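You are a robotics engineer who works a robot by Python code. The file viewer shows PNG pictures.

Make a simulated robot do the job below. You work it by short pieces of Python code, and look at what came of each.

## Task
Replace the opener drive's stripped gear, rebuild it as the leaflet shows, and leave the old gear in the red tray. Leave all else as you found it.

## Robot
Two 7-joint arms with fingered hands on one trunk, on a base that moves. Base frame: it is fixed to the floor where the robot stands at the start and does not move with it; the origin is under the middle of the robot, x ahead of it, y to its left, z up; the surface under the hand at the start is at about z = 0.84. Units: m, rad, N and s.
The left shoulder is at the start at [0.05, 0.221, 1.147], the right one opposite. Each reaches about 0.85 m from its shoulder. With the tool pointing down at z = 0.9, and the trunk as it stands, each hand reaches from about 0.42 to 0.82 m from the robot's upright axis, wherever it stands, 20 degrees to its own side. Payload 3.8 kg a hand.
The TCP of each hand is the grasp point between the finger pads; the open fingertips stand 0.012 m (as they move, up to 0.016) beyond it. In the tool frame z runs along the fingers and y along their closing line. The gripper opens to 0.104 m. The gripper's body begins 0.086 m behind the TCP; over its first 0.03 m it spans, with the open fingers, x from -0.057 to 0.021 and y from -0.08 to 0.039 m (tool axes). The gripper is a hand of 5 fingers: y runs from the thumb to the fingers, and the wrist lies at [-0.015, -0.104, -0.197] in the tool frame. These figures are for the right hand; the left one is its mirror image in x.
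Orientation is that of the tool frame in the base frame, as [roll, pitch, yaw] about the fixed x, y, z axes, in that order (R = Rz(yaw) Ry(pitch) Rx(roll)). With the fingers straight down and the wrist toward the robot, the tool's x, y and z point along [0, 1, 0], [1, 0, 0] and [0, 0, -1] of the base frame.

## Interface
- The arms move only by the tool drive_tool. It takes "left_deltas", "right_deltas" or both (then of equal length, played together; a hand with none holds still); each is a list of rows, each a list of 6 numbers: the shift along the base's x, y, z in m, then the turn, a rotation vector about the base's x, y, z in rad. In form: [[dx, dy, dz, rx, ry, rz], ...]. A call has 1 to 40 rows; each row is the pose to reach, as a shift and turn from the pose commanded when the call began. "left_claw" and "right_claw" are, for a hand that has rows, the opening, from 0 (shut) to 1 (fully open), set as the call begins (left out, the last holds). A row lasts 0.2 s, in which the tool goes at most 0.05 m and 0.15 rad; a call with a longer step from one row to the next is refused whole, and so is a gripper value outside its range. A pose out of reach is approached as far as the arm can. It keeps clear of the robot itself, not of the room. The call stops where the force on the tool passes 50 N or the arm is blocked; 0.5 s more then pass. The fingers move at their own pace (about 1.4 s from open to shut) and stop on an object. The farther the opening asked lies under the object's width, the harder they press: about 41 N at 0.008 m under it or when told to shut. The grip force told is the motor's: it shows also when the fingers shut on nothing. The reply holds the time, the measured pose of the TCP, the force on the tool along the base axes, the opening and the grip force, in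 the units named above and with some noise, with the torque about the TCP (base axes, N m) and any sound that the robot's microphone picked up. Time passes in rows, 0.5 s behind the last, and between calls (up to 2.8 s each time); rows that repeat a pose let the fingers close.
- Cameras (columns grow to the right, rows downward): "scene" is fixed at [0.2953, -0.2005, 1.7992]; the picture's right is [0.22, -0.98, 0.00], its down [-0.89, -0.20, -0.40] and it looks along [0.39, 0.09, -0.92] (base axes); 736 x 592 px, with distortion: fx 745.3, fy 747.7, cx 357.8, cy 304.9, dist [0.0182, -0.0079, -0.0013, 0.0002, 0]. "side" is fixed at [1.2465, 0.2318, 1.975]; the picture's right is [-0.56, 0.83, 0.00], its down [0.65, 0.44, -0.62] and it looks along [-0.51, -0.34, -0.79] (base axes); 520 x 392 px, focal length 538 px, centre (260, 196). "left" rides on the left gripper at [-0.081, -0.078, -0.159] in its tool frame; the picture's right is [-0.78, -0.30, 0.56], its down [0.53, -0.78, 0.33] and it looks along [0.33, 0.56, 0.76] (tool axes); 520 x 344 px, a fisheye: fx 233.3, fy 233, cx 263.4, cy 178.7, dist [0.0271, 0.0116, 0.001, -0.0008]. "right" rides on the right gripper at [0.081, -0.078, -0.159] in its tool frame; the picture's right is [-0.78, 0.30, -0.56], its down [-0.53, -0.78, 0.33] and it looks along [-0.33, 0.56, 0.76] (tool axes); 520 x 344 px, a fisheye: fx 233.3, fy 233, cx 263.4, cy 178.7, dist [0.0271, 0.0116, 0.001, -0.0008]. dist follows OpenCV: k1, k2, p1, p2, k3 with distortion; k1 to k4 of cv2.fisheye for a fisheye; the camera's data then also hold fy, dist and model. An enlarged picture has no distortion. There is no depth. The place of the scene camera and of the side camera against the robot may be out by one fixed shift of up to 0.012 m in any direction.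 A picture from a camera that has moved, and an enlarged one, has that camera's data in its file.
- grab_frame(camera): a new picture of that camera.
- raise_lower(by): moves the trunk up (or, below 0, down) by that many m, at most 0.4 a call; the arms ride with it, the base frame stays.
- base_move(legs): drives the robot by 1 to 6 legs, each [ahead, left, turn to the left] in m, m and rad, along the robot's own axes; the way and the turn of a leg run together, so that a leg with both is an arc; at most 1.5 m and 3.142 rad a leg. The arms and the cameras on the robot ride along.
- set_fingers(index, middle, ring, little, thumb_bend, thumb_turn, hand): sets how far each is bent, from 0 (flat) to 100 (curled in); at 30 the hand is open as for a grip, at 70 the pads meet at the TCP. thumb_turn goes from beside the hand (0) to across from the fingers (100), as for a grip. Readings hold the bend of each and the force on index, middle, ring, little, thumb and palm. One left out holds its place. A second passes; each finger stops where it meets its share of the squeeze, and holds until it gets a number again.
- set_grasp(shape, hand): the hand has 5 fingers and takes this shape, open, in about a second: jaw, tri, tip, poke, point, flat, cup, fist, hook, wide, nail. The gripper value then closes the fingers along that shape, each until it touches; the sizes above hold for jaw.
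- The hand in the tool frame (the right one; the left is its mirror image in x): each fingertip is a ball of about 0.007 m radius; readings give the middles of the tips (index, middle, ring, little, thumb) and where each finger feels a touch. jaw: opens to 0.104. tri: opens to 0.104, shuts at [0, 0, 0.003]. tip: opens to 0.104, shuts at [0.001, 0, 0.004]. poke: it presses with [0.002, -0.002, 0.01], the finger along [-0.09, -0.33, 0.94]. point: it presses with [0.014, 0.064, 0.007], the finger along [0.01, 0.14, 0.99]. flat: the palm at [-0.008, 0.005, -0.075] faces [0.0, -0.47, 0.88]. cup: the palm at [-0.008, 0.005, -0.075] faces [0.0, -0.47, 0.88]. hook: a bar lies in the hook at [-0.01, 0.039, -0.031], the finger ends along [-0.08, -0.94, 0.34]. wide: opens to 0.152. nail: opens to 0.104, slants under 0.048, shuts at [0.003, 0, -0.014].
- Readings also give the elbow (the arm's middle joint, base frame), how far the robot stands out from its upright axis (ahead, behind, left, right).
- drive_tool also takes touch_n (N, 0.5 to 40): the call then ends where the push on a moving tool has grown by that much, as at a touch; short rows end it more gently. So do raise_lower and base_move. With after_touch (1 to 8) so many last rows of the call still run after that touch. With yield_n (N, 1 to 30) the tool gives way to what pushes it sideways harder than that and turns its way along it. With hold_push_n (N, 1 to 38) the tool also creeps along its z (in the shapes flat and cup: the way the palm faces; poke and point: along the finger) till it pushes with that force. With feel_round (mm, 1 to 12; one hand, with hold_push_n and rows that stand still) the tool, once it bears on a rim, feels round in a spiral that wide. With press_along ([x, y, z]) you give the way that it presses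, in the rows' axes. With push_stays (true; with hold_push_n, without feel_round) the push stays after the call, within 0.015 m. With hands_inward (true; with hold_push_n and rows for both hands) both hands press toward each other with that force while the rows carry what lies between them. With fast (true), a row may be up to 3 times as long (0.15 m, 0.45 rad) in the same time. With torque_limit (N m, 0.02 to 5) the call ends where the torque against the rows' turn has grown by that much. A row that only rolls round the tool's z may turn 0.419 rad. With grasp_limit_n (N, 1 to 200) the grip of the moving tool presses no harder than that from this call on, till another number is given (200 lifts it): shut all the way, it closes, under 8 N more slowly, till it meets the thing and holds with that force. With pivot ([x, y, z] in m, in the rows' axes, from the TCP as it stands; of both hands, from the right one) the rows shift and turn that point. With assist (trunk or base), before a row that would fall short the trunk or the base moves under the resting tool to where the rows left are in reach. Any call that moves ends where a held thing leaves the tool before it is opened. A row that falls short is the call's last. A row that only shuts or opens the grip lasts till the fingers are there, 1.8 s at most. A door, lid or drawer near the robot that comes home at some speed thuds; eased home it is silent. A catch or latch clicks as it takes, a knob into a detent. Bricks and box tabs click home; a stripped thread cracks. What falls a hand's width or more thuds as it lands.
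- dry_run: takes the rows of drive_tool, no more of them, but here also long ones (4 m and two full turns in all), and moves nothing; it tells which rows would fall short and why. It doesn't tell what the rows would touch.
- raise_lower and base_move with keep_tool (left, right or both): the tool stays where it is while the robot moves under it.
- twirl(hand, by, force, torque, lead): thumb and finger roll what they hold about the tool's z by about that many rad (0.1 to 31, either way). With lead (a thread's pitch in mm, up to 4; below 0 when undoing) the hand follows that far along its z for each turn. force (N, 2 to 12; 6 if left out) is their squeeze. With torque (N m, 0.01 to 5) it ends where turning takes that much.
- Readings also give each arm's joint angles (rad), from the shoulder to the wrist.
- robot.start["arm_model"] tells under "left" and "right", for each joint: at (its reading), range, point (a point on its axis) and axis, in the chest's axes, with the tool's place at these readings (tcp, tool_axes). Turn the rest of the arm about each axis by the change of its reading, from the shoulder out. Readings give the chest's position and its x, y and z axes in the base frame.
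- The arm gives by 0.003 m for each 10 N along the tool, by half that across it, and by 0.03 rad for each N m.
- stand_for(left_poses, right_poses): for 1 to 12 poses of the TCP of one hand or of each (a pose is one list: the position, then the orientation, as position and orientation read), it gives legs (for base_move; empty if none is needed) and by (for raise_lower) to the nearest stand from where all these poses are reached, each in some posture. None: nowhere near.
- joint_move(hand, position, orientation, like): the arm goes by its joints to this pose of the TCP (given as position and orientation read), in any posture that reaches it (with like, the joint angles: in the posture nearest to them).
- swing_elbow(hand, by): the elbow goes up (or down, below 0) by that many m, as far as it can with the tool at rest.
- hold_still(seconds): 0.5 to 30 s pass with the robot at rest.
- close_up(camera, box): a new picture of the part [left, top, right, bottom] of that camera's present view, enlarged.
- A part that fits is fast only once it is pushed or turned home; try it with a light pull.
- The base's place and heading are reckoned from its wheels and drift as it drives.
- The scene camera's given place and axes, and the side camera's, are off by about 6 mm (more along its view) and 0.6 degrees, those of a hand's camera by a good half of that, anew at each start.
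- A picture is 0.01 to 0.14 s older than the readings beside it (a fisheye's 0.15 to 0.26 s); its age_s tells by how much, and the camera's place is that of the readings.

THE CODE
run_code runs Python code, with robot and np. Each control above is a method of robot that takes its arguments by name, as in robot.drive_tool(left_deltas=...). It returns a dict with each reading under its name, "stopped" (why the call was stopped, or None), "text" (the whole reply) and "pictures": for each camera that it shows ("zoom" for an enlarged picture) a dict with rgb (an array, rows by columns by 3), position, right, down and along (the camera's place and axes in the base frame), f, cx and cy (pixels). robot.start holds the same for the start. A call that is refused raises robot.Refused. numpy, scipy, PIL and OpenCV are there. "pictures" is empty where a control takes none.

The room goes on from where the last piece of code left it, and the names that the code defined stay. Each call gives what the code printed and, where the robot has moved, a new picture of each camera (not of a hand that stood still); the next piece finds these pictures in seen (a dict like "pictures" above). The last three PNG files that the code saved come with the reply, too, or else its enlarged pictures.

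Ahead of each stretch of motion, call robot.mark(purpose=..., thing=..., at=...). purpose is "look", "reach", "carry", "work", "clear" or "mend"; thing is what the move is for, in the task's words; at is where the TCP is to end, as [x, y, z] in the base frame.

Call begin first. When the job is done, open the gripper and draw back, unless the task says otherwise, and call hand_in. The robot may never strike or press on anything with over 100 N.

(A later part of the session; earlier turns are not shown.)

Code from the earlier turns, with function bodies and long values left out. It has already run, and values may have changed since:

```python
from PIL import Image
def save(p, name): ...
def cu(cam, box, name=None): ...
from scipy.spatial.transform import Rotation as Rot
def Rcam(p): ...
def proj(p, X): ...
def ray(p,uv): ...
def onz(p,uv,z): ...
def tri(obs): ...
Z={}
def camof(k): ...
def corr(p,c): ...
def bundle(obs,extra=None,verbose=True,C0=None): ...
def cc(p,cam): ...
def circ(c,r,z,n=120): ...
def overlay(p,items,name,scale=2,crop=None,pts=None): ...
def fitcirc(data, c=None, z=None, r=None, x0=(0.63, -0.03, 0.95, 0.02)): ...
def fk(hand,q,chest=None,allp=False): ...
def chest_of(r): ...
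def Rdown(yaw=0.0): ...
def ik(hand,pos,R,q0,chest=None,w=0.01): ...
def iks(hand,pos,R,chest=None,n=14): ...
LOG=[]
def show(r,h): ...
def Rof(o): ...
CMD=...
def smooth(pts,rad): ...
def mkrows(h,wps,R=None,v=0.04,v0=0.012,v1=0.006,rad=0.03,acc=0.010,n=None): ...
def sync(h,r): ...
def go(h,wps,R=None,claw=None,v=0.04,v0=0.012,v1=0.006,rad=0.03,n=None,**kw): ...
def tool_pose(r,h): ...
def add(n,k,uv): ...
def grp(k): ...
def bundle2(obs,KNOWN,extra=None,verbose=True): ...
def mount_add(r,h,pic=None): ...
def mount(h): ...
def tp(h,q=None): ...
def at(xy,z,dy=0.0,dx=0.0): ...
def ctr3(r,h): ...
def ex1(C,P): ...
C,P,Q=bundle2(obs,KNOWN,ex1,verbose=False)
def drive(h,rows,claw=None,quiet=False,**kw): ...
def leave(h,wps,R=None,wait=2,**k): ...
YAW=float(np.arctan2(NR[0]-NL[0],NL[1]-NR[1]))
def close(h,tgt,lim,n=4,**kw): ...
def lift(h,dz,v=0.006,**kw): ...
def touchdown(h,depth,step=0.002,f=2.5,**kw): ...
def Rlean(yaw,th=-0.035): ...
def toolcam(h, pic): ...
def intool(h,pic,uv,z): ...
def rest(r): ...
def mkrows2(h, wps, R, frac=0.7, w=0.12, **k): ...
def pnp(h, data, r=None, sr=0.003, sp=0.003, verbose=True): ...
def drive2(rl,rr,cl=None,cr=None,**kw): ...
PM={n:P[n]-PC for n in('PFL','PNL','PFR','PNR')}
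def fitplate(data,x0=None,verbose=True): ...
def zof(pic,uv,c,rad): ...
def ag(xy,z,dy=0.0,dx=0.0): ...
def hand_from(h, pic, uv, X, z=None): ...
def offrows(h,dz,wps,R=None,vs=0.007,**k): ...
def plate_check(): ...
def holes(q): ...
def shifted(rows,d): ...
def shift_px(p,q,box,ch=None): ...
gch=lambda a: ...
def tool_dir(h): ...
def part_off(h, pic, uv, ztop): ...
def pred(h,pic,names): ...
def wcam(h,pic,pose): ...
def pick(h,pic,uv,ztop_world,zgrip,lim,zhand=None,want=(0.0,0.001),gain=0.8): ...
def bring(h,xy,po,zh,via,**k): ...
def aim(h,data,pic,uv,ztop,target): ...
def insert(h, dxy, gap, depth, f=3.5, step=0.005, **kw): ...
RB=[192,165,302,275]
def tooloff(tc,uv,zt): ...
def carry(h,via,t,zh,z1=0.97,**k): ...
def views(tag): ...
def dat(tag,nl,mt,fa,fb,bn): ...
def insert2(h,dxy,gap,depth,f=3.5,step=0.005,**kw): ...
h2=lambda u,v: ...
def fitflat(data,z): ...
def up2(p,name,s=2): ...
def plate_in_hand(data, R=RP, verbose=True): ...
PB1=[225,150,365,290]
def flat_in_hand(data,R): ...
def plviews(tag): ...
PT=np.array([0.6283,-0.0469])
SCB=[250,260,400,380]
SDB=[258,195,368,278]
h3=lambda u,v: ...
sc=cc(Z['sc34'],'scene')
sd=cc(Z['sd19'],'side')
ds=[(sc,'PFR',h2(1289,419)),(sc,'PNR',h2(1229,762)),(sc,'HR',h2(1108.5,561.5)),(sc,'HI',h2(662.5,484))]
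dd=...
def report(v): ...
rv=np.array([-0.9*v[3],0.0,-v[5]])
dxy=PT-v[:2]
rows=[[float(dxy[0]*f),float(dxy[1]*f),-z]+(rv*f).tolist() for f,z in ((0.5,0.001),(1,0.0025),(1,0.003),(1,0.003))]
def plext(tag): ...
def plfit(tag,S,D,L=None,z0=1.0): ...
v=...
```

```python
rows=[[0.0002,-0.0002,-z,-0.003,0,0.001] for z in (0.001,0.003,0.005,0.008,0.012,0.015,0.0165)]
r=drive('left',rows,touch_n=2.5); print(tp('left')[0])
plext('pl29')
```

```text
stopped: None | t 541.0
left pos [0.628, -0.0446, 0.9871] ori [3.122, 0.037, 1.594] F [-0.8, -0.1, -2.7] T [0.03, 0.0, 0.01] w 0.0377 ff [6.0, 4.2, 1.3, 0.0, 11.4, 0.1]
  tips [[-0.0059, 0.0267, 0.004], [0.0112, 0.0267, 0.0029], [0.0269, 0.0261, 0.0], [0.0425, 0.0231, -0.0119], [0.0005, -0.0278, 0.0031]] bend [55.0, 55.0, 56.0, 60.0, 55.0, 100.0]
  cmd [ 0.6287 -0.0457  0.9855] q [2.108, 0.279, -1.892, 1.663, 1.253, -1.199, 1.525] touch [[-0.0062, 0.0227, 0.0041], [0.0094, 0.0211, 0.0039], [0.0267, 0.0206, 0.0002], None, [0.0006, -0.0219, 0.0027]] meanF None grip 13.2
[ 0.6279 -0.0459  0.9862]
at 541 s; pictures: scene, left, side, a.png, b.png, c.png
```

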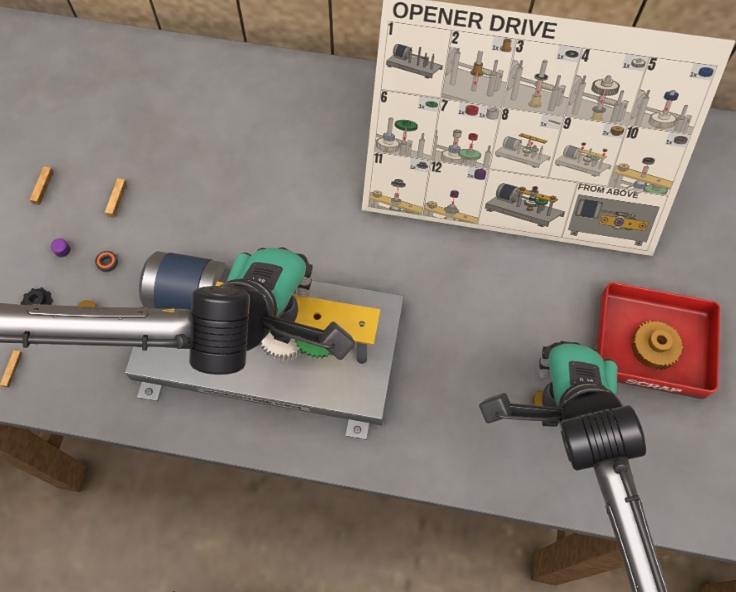

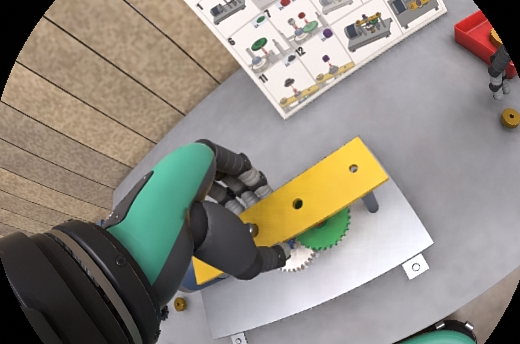

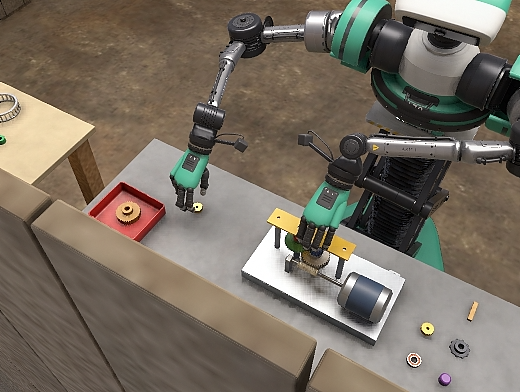

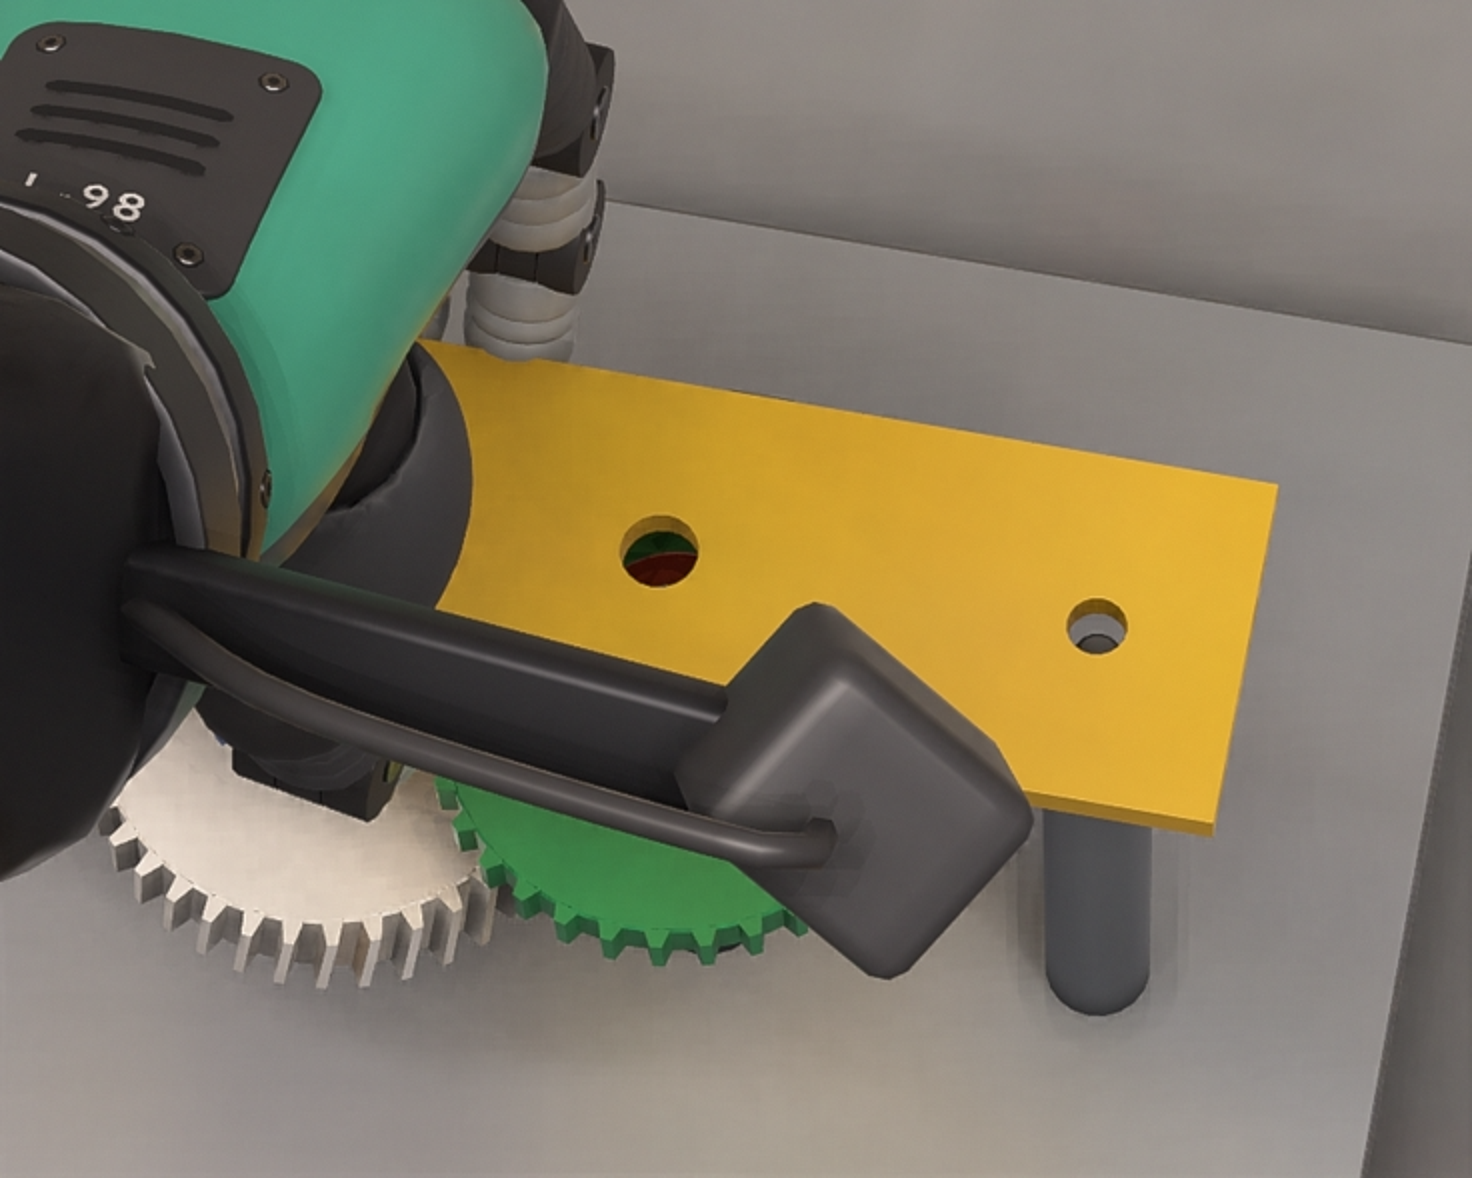

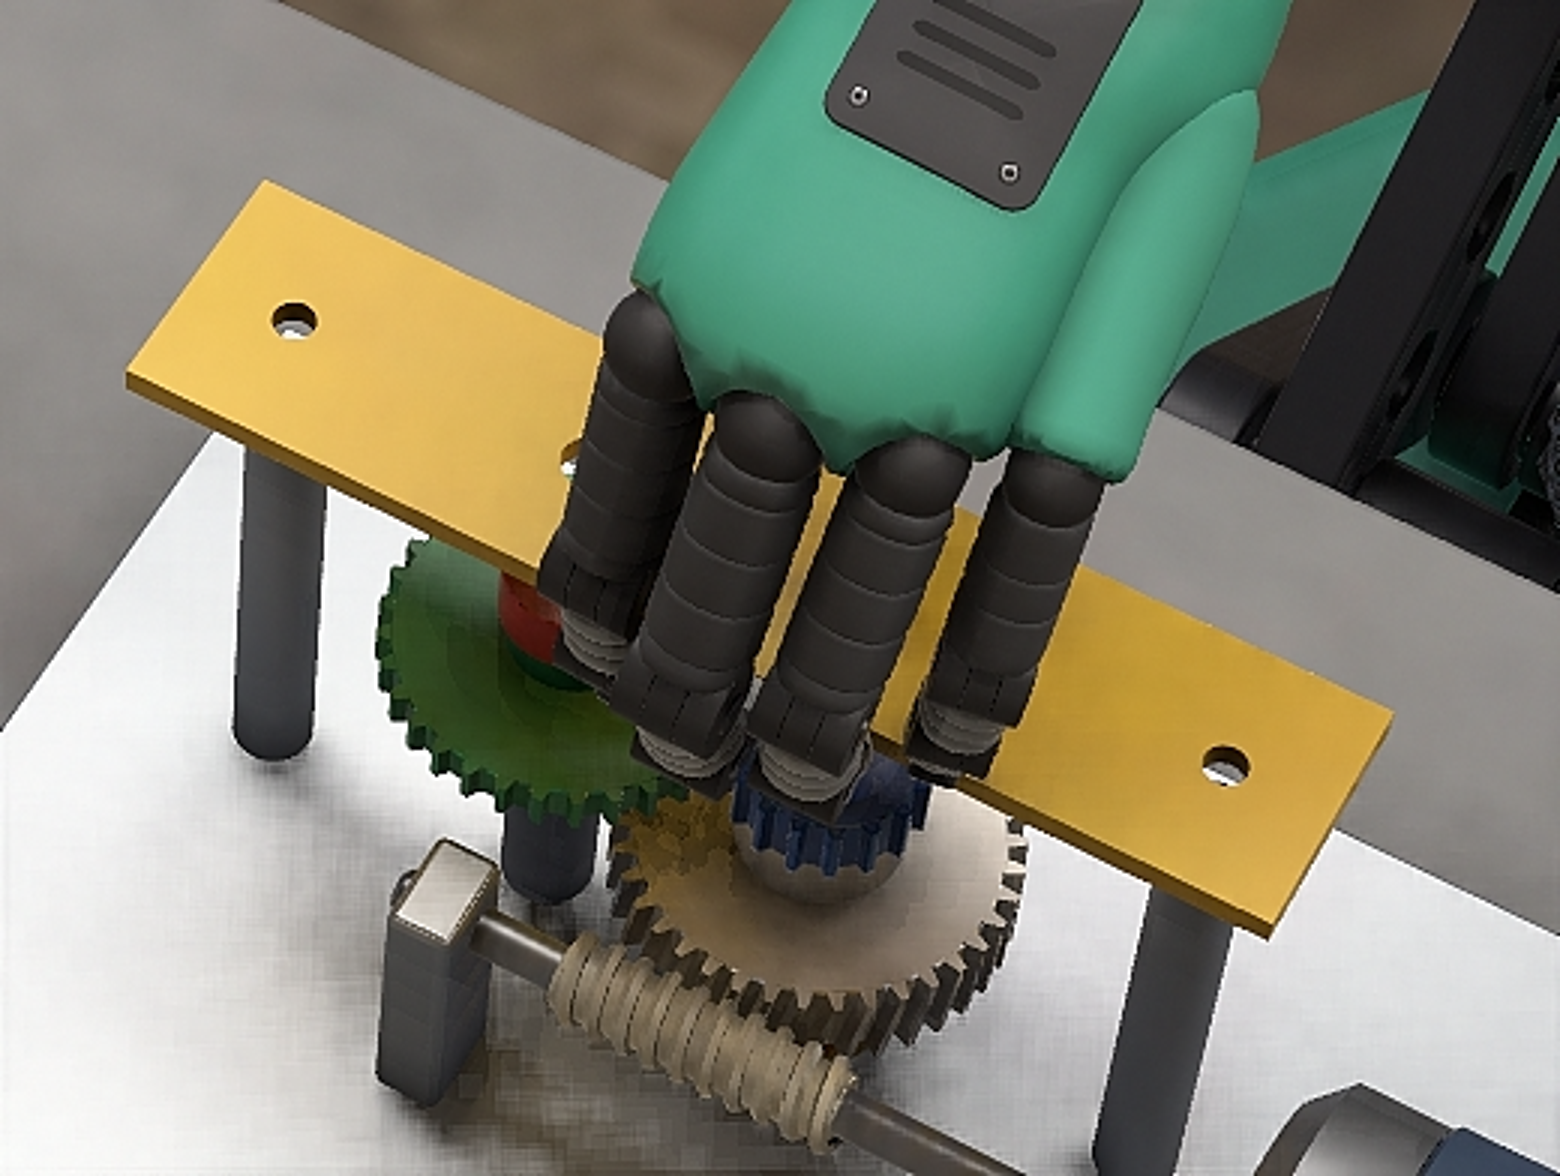

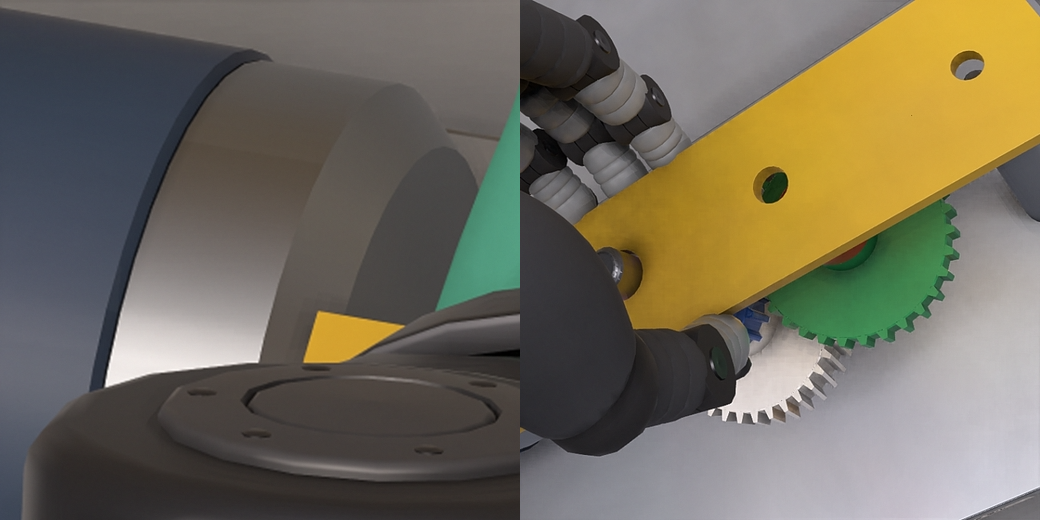

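```python
v=plfit('pl29',dict(PFR=(1278,485),PNR=(1215,823),HR=(1097,626),HI=(659,551)),dict(PNR=(265,180),PFR=(126,371),HR=(295,320),HL=(1226,765.5),PNL=(1393,713),PFL=(1272,925)),(316,311),0.986)
```

```text
plate [ 0.6282 -0.0468  0.9872  0.0016 -0.0199  0.0005] sd [0.0001 0.0001 0.0002 0.0021 0.0128 0.001 ] res [-0.6 -0.4 -1.4 -0.4 -0.1  0.6  0.4 -0.3 -0.2  0.6  0.1 -0.4 -0.3  0.2  0.  -0.3 -0.2 -0.5  0.1 -0.4  0.6  0.1]
HL bottom [0.6243 0.0342 0.9833] needs [ 0.  -0.1 -3.8]
HM bottom [ 0.6276 -0.0277  0.9832] needs [ 0.  -0.1 13.3]
HI bottom [ 0.6297 -0.0748  0.9832] needs [ -0.   -0.1 -15.1]
HR bottom [ 0.6319 -0.1278  0.9832] needs [-0.  -0.1 -3.6]
at 541 s; pictures: none, as the robot has not moved
```

```python
rows=[[0,0,-z,0,0,0] for z in (0.002,0.004,0.007,0.010,0.013,0.016,0.018,0.020,0.0215,0.023,0.0245)]
r=drive('left',rows,touch_n=5); print(tp('left')[0])
plext('pl30')
```

```text
stopped: stopped in row 11 (left hand): the force on the tool changed by as much as was asked; the commanded pose now lies on the row's line, as far along as the tool got | t 544.2
left pos [0.628, -0.0448, 0.9644] ori [3.122, 0.037, 1.594] F [-0.2, 0.1, -0.7] T [0.01, -0.02, -0.03] w 0.0377 ff [6.2, 4.8, 0.9, 0.0, 12.1, 0.1]
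  tips [[-0.0045, 0.026, 0.0039], [0.0112, 0.0267, 0.0029], [0.0284, 0.027, 0.0003], [0.0425, 0.0231, -0.0119], [0.0005, -0.0278, 0.0031]] bend [55.0, 55.0, 55.0, 60.0, 55.0, 100.0]
  cmd [ 0.6287 -0.0457  0.9644] q [2.07, 0.276, -1.911, 1.67, 1.206, -1.182, 1.557] touch [[-0.006, 0.0223, 0.0038], [0.0107, 0.0215, 0.0048], [0.0279, 0.0216, 0.0001], None, [-0.0008, -0.0215, 0.0036]] meanF None grip 13.3
[ 0.6271 -0.0464  0.9641]
at 544 s; pictures: scene, left, side, a.png, b.png, c.png
```

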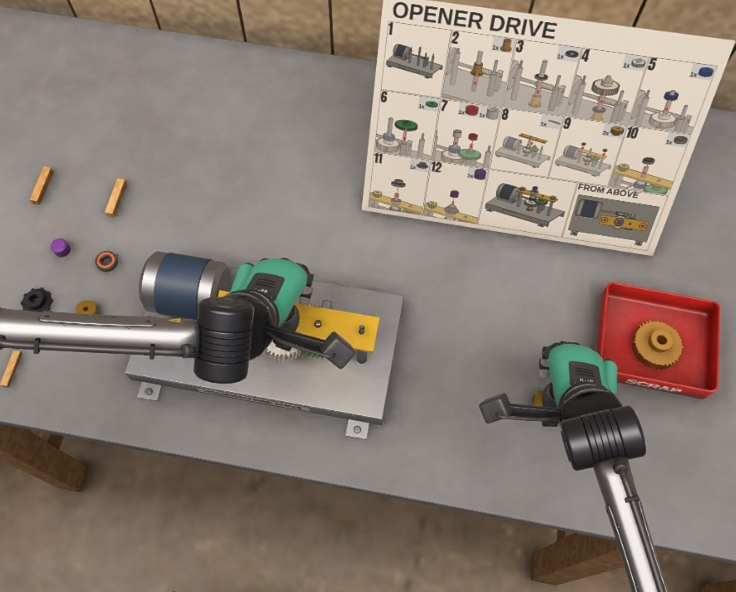

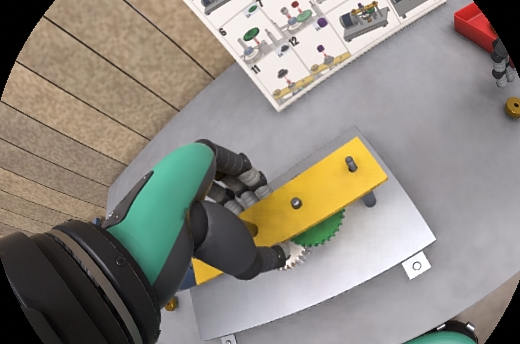

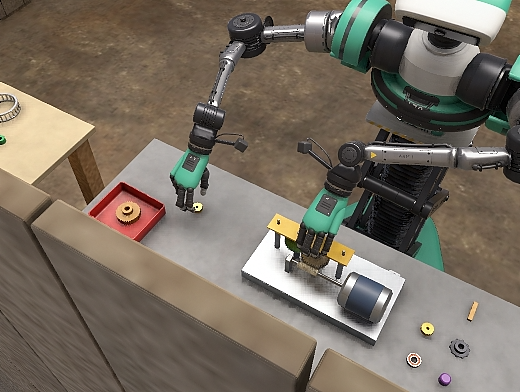

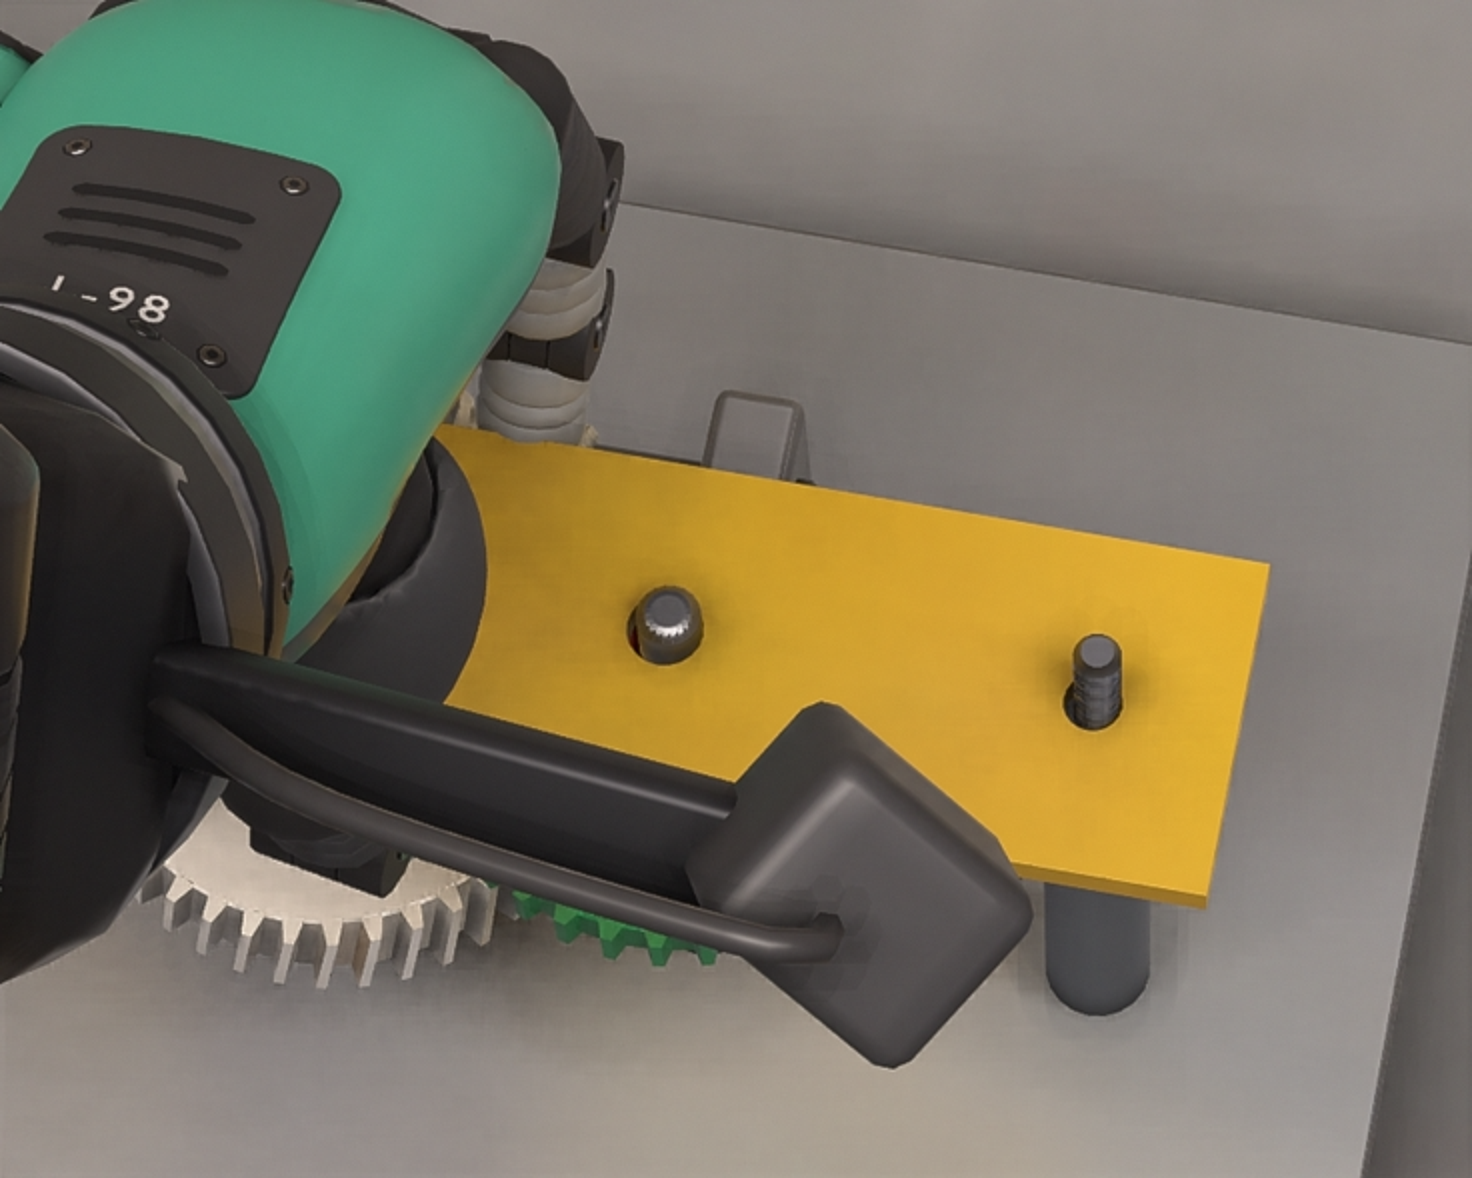

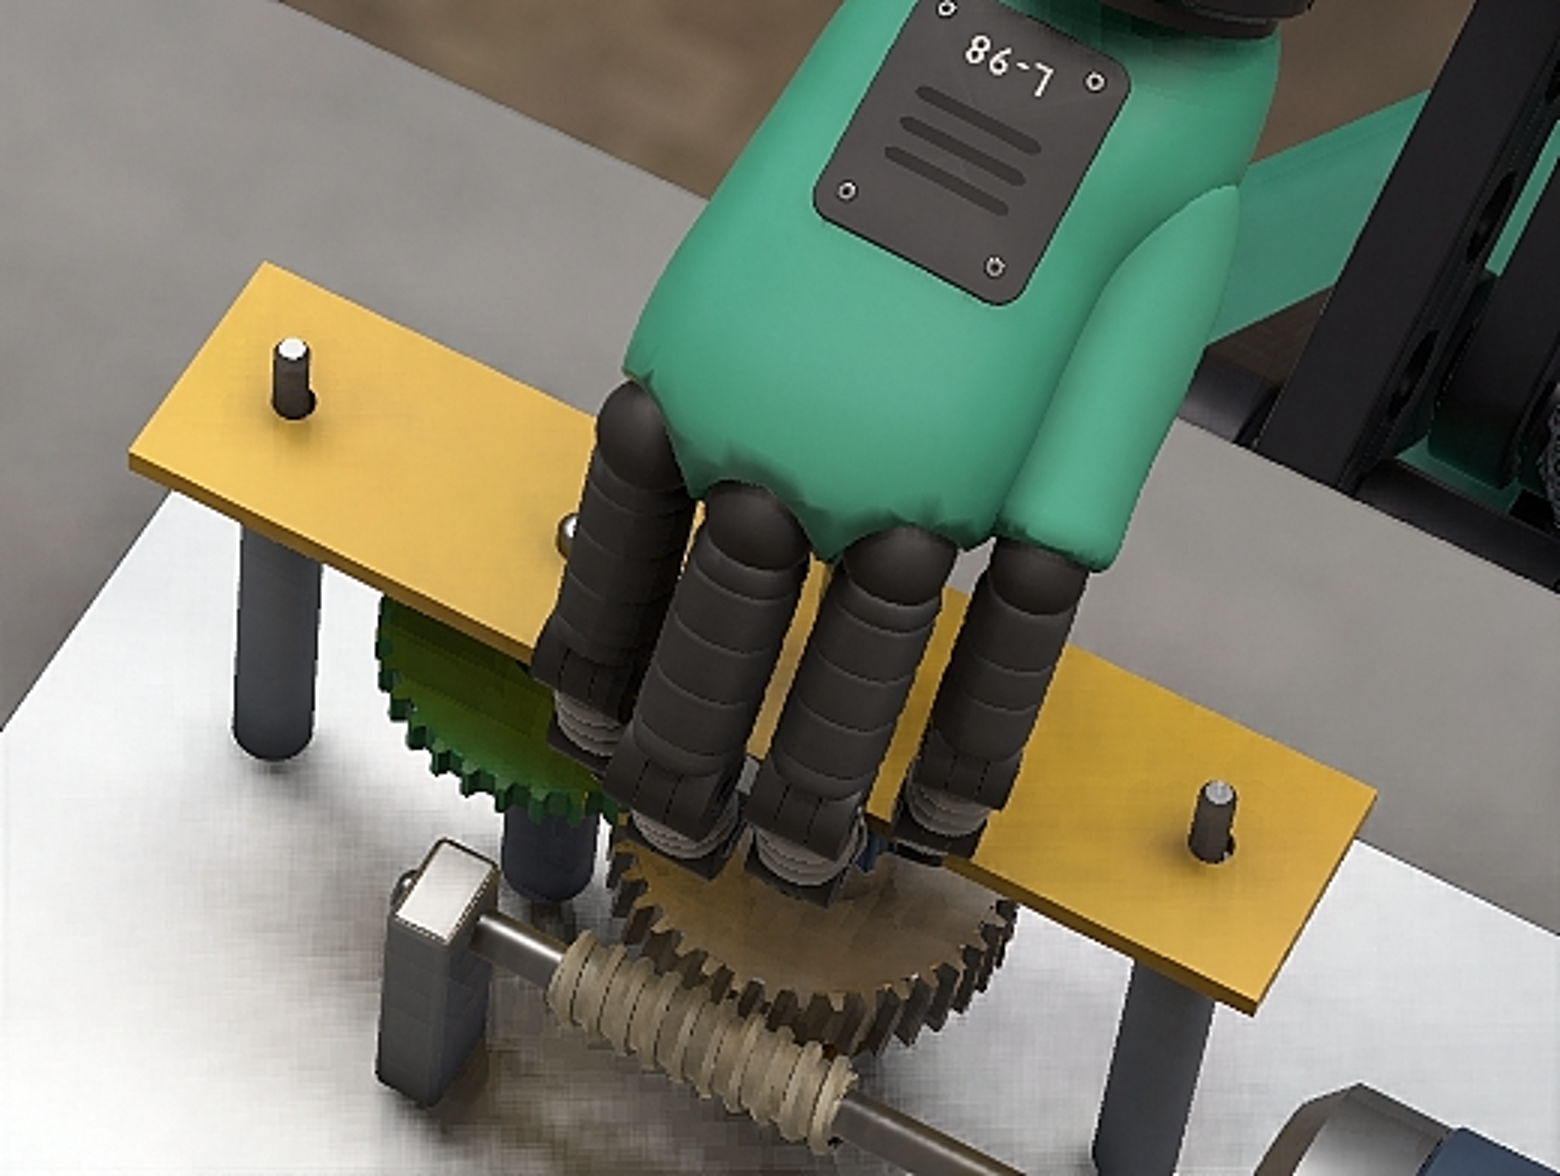

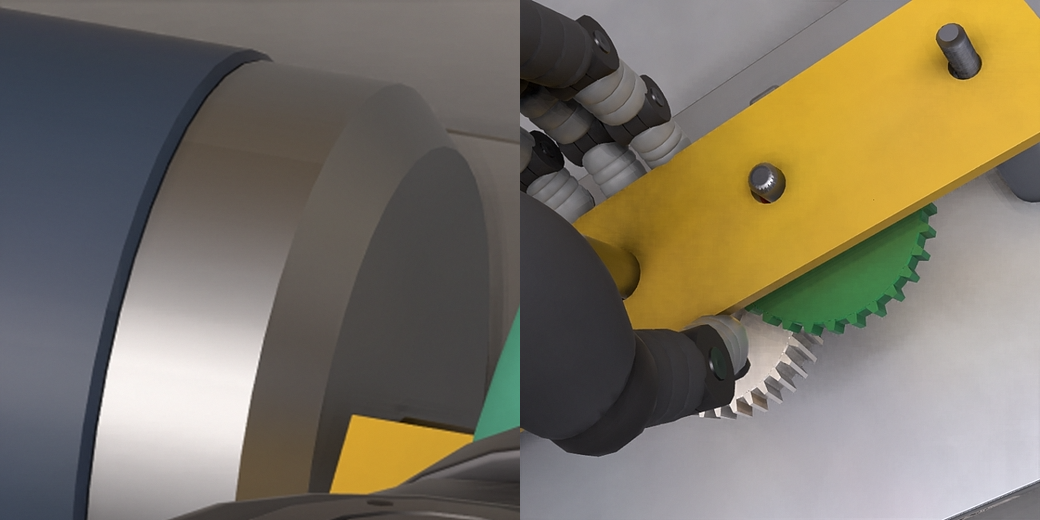

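```python
v=plfit('pl30',dict(PFR=(1270,564),PNR=(1208,895)),dict(PNR=(265,261),PFR=(128,451),PNL=(1377,792),PFL=(1256,1002)),(352,414),0.965)
for r_ in LOG:
    if 60<r_['t']<330:
        h='left' if abs(r_['left_position'][1]-0.034)<0.02 or r_['left_finger_force']>3 else 'right'
        print(r_['t'],h,r_[h+'_position'],r_[h+'_orientation'],r_[h+'_width'],r_[h+'_finger_force'],r_[h+'_force'],r_[h+'_joint angles'],[l for l in rest(r_) if l][:3])
print([k for k in Z if not k[:2] in('sc','sd','pl')][:60])
```

```text
plate [ 0.6275 -0.0466  0.9643 -0.0007 -0.0149  0.0004] sd [0.0001 0.0001 0.0003 0.0026 0.0137 0.0012] res [-0.3 -0.2 -0.8 -0.1 -0.1  0.6  0.3 -0.3 -0.6 -0.6  0.1 -0.2  0.4  0.1]
HL bottom [0.6235 0.0344 0.9602] needs [ 0.8 -0.3 19.3]
HM bottom [ 0.6269 -0.0275  0.9603] needs [ 0.7 -0.3 36.2]
HI bottom [ 0.629  -0.0746  0.9603] needs [ 0.7 -0.3  7.7]
HR bottom [ 0.6312 -0.1275  0.9604] needs [ 0.7 -0.3 19.1]
84.7 left [0.6244, 0.0346, 0.9829] [-3.136, 0.007, 1.615] 0.0321 0.0 [-0.2, 0.3, -0.2] [1.984, 0.534, -1.78, 1.812, 1.147, -1.3, 1.417] ['fingers rolled: -6.283', 'strokes: 4']
85.2 left [0.6246, 0.0353, 0.9804] [3.138, -0.005, 1.616] 0.0321 0.2 [0.8, 0.3, 0.2] [1.981, 0.531, -1.787, 1.817, 1.131, -1.302, 1.424] []
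146.7 left [0.6246, 0.0341, 0.9833] [3.133, 0.007, 1.623] 0.0316 0.1 [0.1, -1.5, -0.3] [1.986, 0.529, -1.803, 1.815, 1.131, -1.288, 1.442] ['fingers rolled: -12.566', 'strokes: 6']
147.3 left [0.6254, 0.0333, 0.9825] [-3.14, 0.0, 1.625] 0.0316 0.1 [-0.1, -0.8, -0.2] [1.984, 0.522, -1.803, 1.805, 1.141, -1.292, 1.431] []
180.5 left [0.6241, 0.0329, 0.9883] [3.132, 0.0, -2.915] 0.0203 6.9 [-1.0, -0.5, -0.3] [1.986, -0.103, -1.979, 0.883, 1.766, -2.016, 2.644] ['fingers rolled: -8.029', 'strokes: 4', 'stopped: it has come off its thread and is still held']
182.0 left [0.6246, 0.0314, 1.0099] [3.132, 0.0, -2.914] 0.0213 10.4 [-0.6, 0.0, -0.8] [2.058, -0.122, -2.042, 0.869, 1.854, -2.014, 2.615] []
187.8 left [0.6203, 0.2585, 0.8615] [3.138, -0.001, 1.623] 0.0196 10.1 [0.2, -1.2, -0.8] [1.977, 1.105, -2.147, 1.95, 0.913, -0.869, 1.204] []
189.5 left [0.6214, 0.2584, 0.8545] [3.138, -0.001, 1.623] 0.0195 10.0 [0.6, -0.4, 0.1] [1.957, 1.1, -2.143, 1.943, 0.894, -0.86, 1.218] ["stopped in row 6 (left hand): the force on the tool changed by as much as was asked; the commanded pose now lies on the row's line, as far along as the tool got"]
193.1 right [0.5473, -0.2403, 1.0871] [-3.139, 0.0, 1.568] 0.1036 0.1 [-0.1, 0.4, 0.3] [-0.024, 2.154, 0.442, 2.169, 1.672, -0.986, 0.923] []
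196.8 right [0.6338, -0.1276, 1.0413] [-3.14, -0.001, 1.618] 0.1036 0.0 [-0.2, -0.4, -0.1] [1.789, 0.82, -1.414, 1.871, 1.145, -1.412, 1.009] []
197.7 right [0.634, -0.1275, 1.0413] [-3.14, -0.001, 1.618] 0.1031 0.1 [0.4, -0.4, -0.5] [1.789, 0.82, -1.412, 1.873, 1.145, -1.412, 1.009] []
199.3 right [0.6319, -0.1286, 0.9779] [-3.14, -0.001, 1.618] 0.0402 0.0 [-0.4, 0.1, -0.4] [1.705, 0.846, -1.485, 1.911, 1.037, -1.314, 1.07] []
264.8 right [0.6335, -0.1298, 0.9814] [3.132, 0.009, -2.392] 0.033 0.2 [0.7, -0.5, -0.4] [1.559, 0.377, -1.084, 0.876, 1.85, -1.943, -1.7] ['fingers rolled: -14.835', 'strokes: 6']
322.8 right [0.6331, -0.1286, 0.9915] [3.116, 0.009, -2.388] 0.0194 7.3 [0.5, 0.8, -1.4] [1.564, 0.365, -1.049, 0.866, 1.841, -1.972, -1.691] ['fingers rolled: -12.566', 'strokes: 5', 'stopped: it has come off its thread and is still held']
329.2 right [0.6292, -0.3698, 0.8623] [-3.14, 0.0, 1.621] 0.0277 40.9 [-0.8, 0.2, -0.8] [1.066, 1.321, -1.068, 1.777, 1.107, -0.887, 0.49] []
['r1', 'l1', 'r2', 'r3', 'r4', 'l2', 'l3', 'l4', 'r5', 'l5', 'r6', 'l6', 'l7', 'l8', 'l9', 'r7', 'l10', 'l11', 't', 'cap1', 'l12', 'l13', 'r8', 'spr0', 'spr1', 'spr2', 'r9', 'brg0', 'brg1', 'brg2', 'brg3', 'nl0', 'nl1', 'r10', 'nl2', 'r11', 'nl3', 'r12', 'nl4', 'nl5', 'r13', 'r14', 'r15', 'r16', 'nr0', 'r17', 'nr1', 'nr2', 'nr3', 'r18', 'r19', 'r20', 'r21', 'r22', 'l14', 'red0', 'red1', 'red2', 'sil0', 'sil1']
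at 544 s; pictures: none, as the robot has not moved
```

```python
NUTL=np.array([0.6208,0.2583])
robot.mark(purpose='clear',thing='yellow plate',at=[0.6208,0.2583,0.89])
p0=CMD['left'][0].copy()
CMD['left'][0]=p0+[0,0,0.055]
r2=mkrows2('left',[at(p0[:2],1.036),at((0.622,0.17),1.03),at(NUTL,0.97),at(NUTL,0.89)],Rdown(YAW),frac=0.7,v=0.04,v0=0.02,v1=0.004,rad=[0.016,0.05,0.05])
CMD['left'][0]=p0
rows=[[0,0,z,0,0,0] for z in (0.0,0.0005,0.001,0.006,0.018,0.036,0.055)]+[[a[0],a[1],a[2]+0.055]+a[3:] for a in r2]
print(np.round(np.array(rows)[:,:3]+p0,3).tolist())
r=drive('left',rows,claw=0.064); print(tp('left')[0])
robot.mark(purpose='reach',thing='right brass thumb nut',at=[0.6358,-0.3701,0.854])
r=robot.set_grasp(shape='tip',hand='right'); LOG.append(r); show(r,'right')
Z['nr10']=cu('right',RB,'a.png'); Z['sc36']=cu('scene',[210,265,390,380],'b.png'); Z['lf9']=cu('scene',[552,115,634,185],'c.png')
```

```text
[[0.629, -0.046, 0.964], [0.629, -0.046, 0.965], [0.629, -0.046, 0.965], [0.629, -0.046, 0.97], [0.629, -0.046, 0.982], [0.629, -0.046, 1.0], [0.629, -0.046, 1.019], [0.628, -0.033, 1.035], [0.627, -0.001, 1.035], [0.626, 0.036, 1.034], [0.625, 0.074, 1.033], [0.624, 0.111, 1.032], [0.623, 0.149, 1.028], [0.622, 0.184, 1.017], [0.621, 0.217, 0.998], [0.621, 0.243, 0.972], [0.621, 0.256, 0.941], [0.621, 0.258, 0.915], [0.621, 0.258, 0.898], [0.621, 0.258, 0.89]]
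stopped: None | t 549.7
left pos [0.62, 0.2578, 0.8896] ori [3.139, 0.002, 1.623] F [0.7, -0.2, 1.2] T [0.02, 0.01, 0.02] w 0.0641 ff [0.0, 0.0, 0.1, 0.0, 0.1, 0.0]
  tips [[-0.0064, 0.0388, 0.0035], [0.0108, 0.0387, 0.004], [0.0275, 0.0387, -0.0005], [0.0411, 0.0411, -0.0116], [0.0002, -0.0398, 0.0034]] bend [46.0, 45.0, 46.0, 45.0, 45.0, 100.0]
  cmd [0.6208 0.2583 0.89  ] q [1.988, 1.14, -2.063, 1.976, 0.979, -0.939, 1.133] touch None meanF None grip 0.1
[0.62   0.258  0.8906]
stopped: None | t 550.6
right pos [0.6352, -0.3689, 0.8844] ori [-3.136, 0.005, 1.616] F [-0.4, 1.3, -0.1] T [0.0, 0.0, -0.03] w 0.0986 ff [0.0, 0.0, 0.1, 0.0, 0.0, 0.1]
  tips [[0.0009, 0.0576, 0.0031], [-0.009, -0.0036, -0.044], [-0.025, -0.0073, -0.0564], [-0.0361, -0.0091, -0.0617], [0.0007, -0.059, 0.0022]] bend [30.0, 91.0, 95.0, 96.0, 34.0, 98.0]
at 551 s; pictures: scene, right, left, side, a.png, b.png, c.png
```

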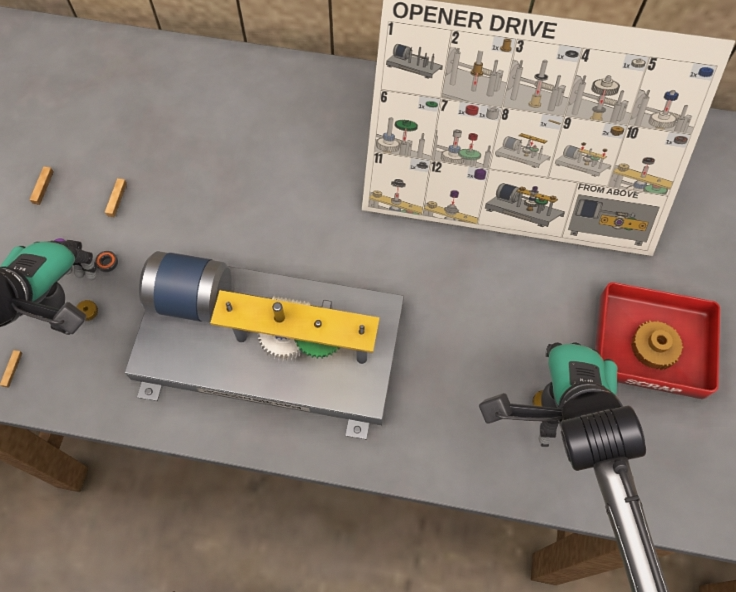

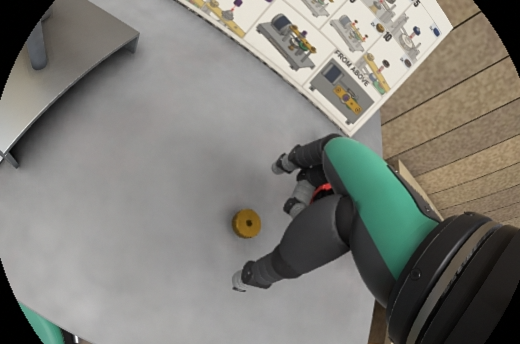

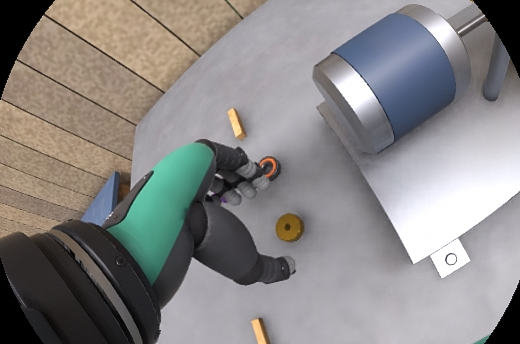

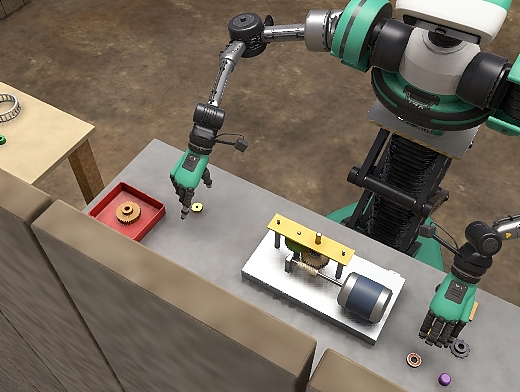

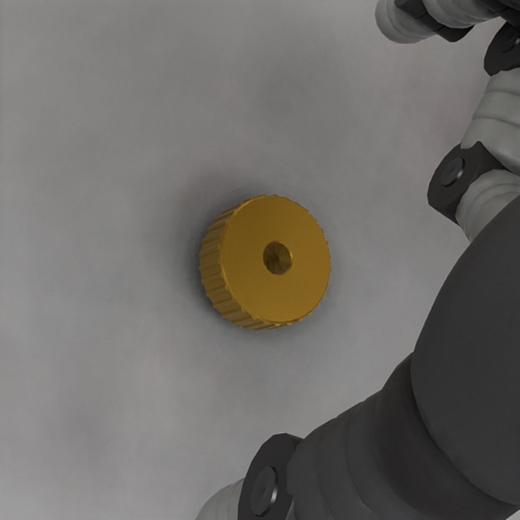

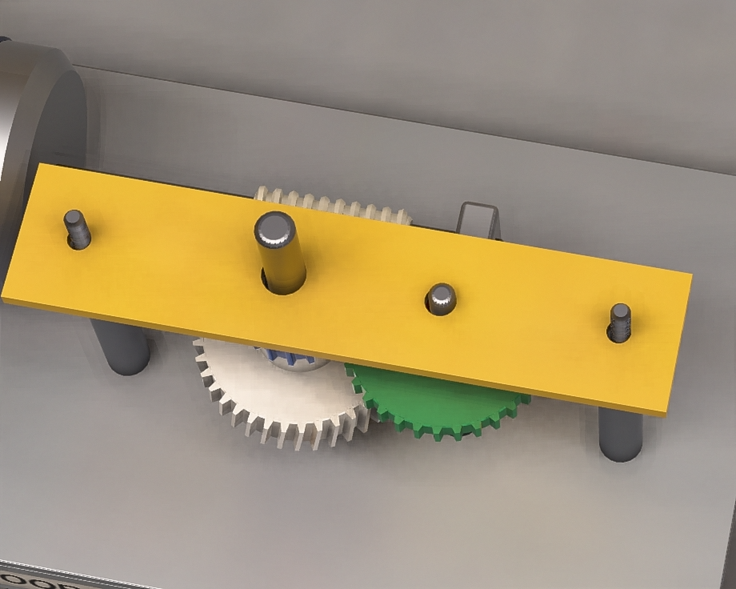

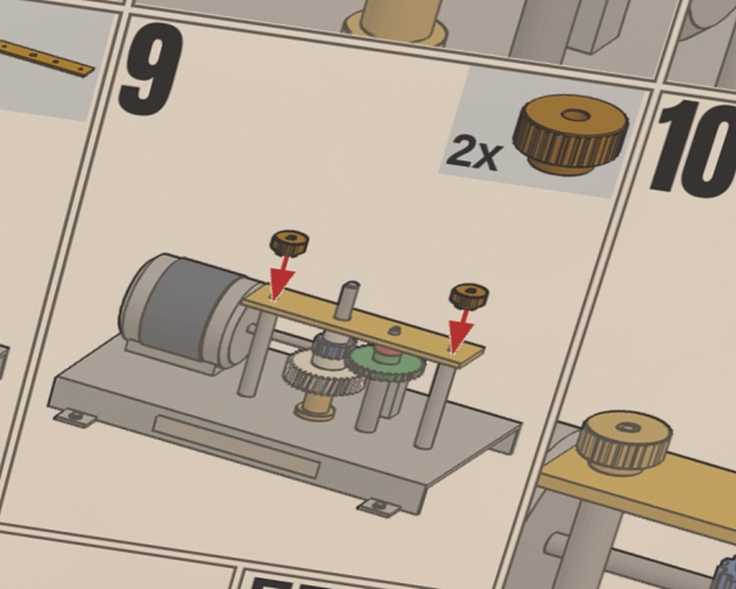

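```python
po=part_off('right',Z['nr10'],(277.5,258),0.8845-0.8548); print(po, CMD['right'][0]+po)
d=po[:2]-(CMD['right'][1]@np.array([0.0005,0,0]))[:2]
tg=np.r_[CMD['right'][0][:2]+d,0.8542]
rows=mkrows('right',[tg+[0,0,0.015],tg],v=0.01,v0=0.004,v1=0.002,acc=0.002,rad=0.008)
print(len(rows))
r=drive('right',rows+[rows[-1]],claw=0.040); print(tp('right')[0])
Z['nr11']=cu('right',RB); up2(Z['nr11'],'a.png'); up2(Z['nr1'],'b.png')
```

```text
[ 0.0016 -0.0004 -0.0297] [ 0.6374 -0.3705  0.8553]
6
stopped: None | t 552.5
right pos [0.6351, -0.3702, 0.8529] ori [-3.136, 0.004, 1.616] F [0.2, 0.3, -0.4] T [-0.01, 0.0, 0.01] w 0.0392 ff [0.1, 0.0, 0.1, 0.1, 0.1, 0.0]
  tips [[-0.0003, 0.026, 0.0036], [-0.009, -0.0032, -0.0469], [-0.0249, -0.0076, -0.0551], [-0.0356, -0.0077, -0.0608], [0.0006, -0.0276, 0.0032]] bend [55.0, 93.0, 95.0, 96.0, 55.0, 100.0]
  cmd [ 0.6374 -0.371   0.8542] q [0.874, 1.244, -0.846, 1.731, 1.052, -0.934, 0.447] touch None meanF None grip 0.1
[ 0.6357 -0.3711  0.8526]
at 553 s; pictures: scene, right, side, a.png, b.png
```

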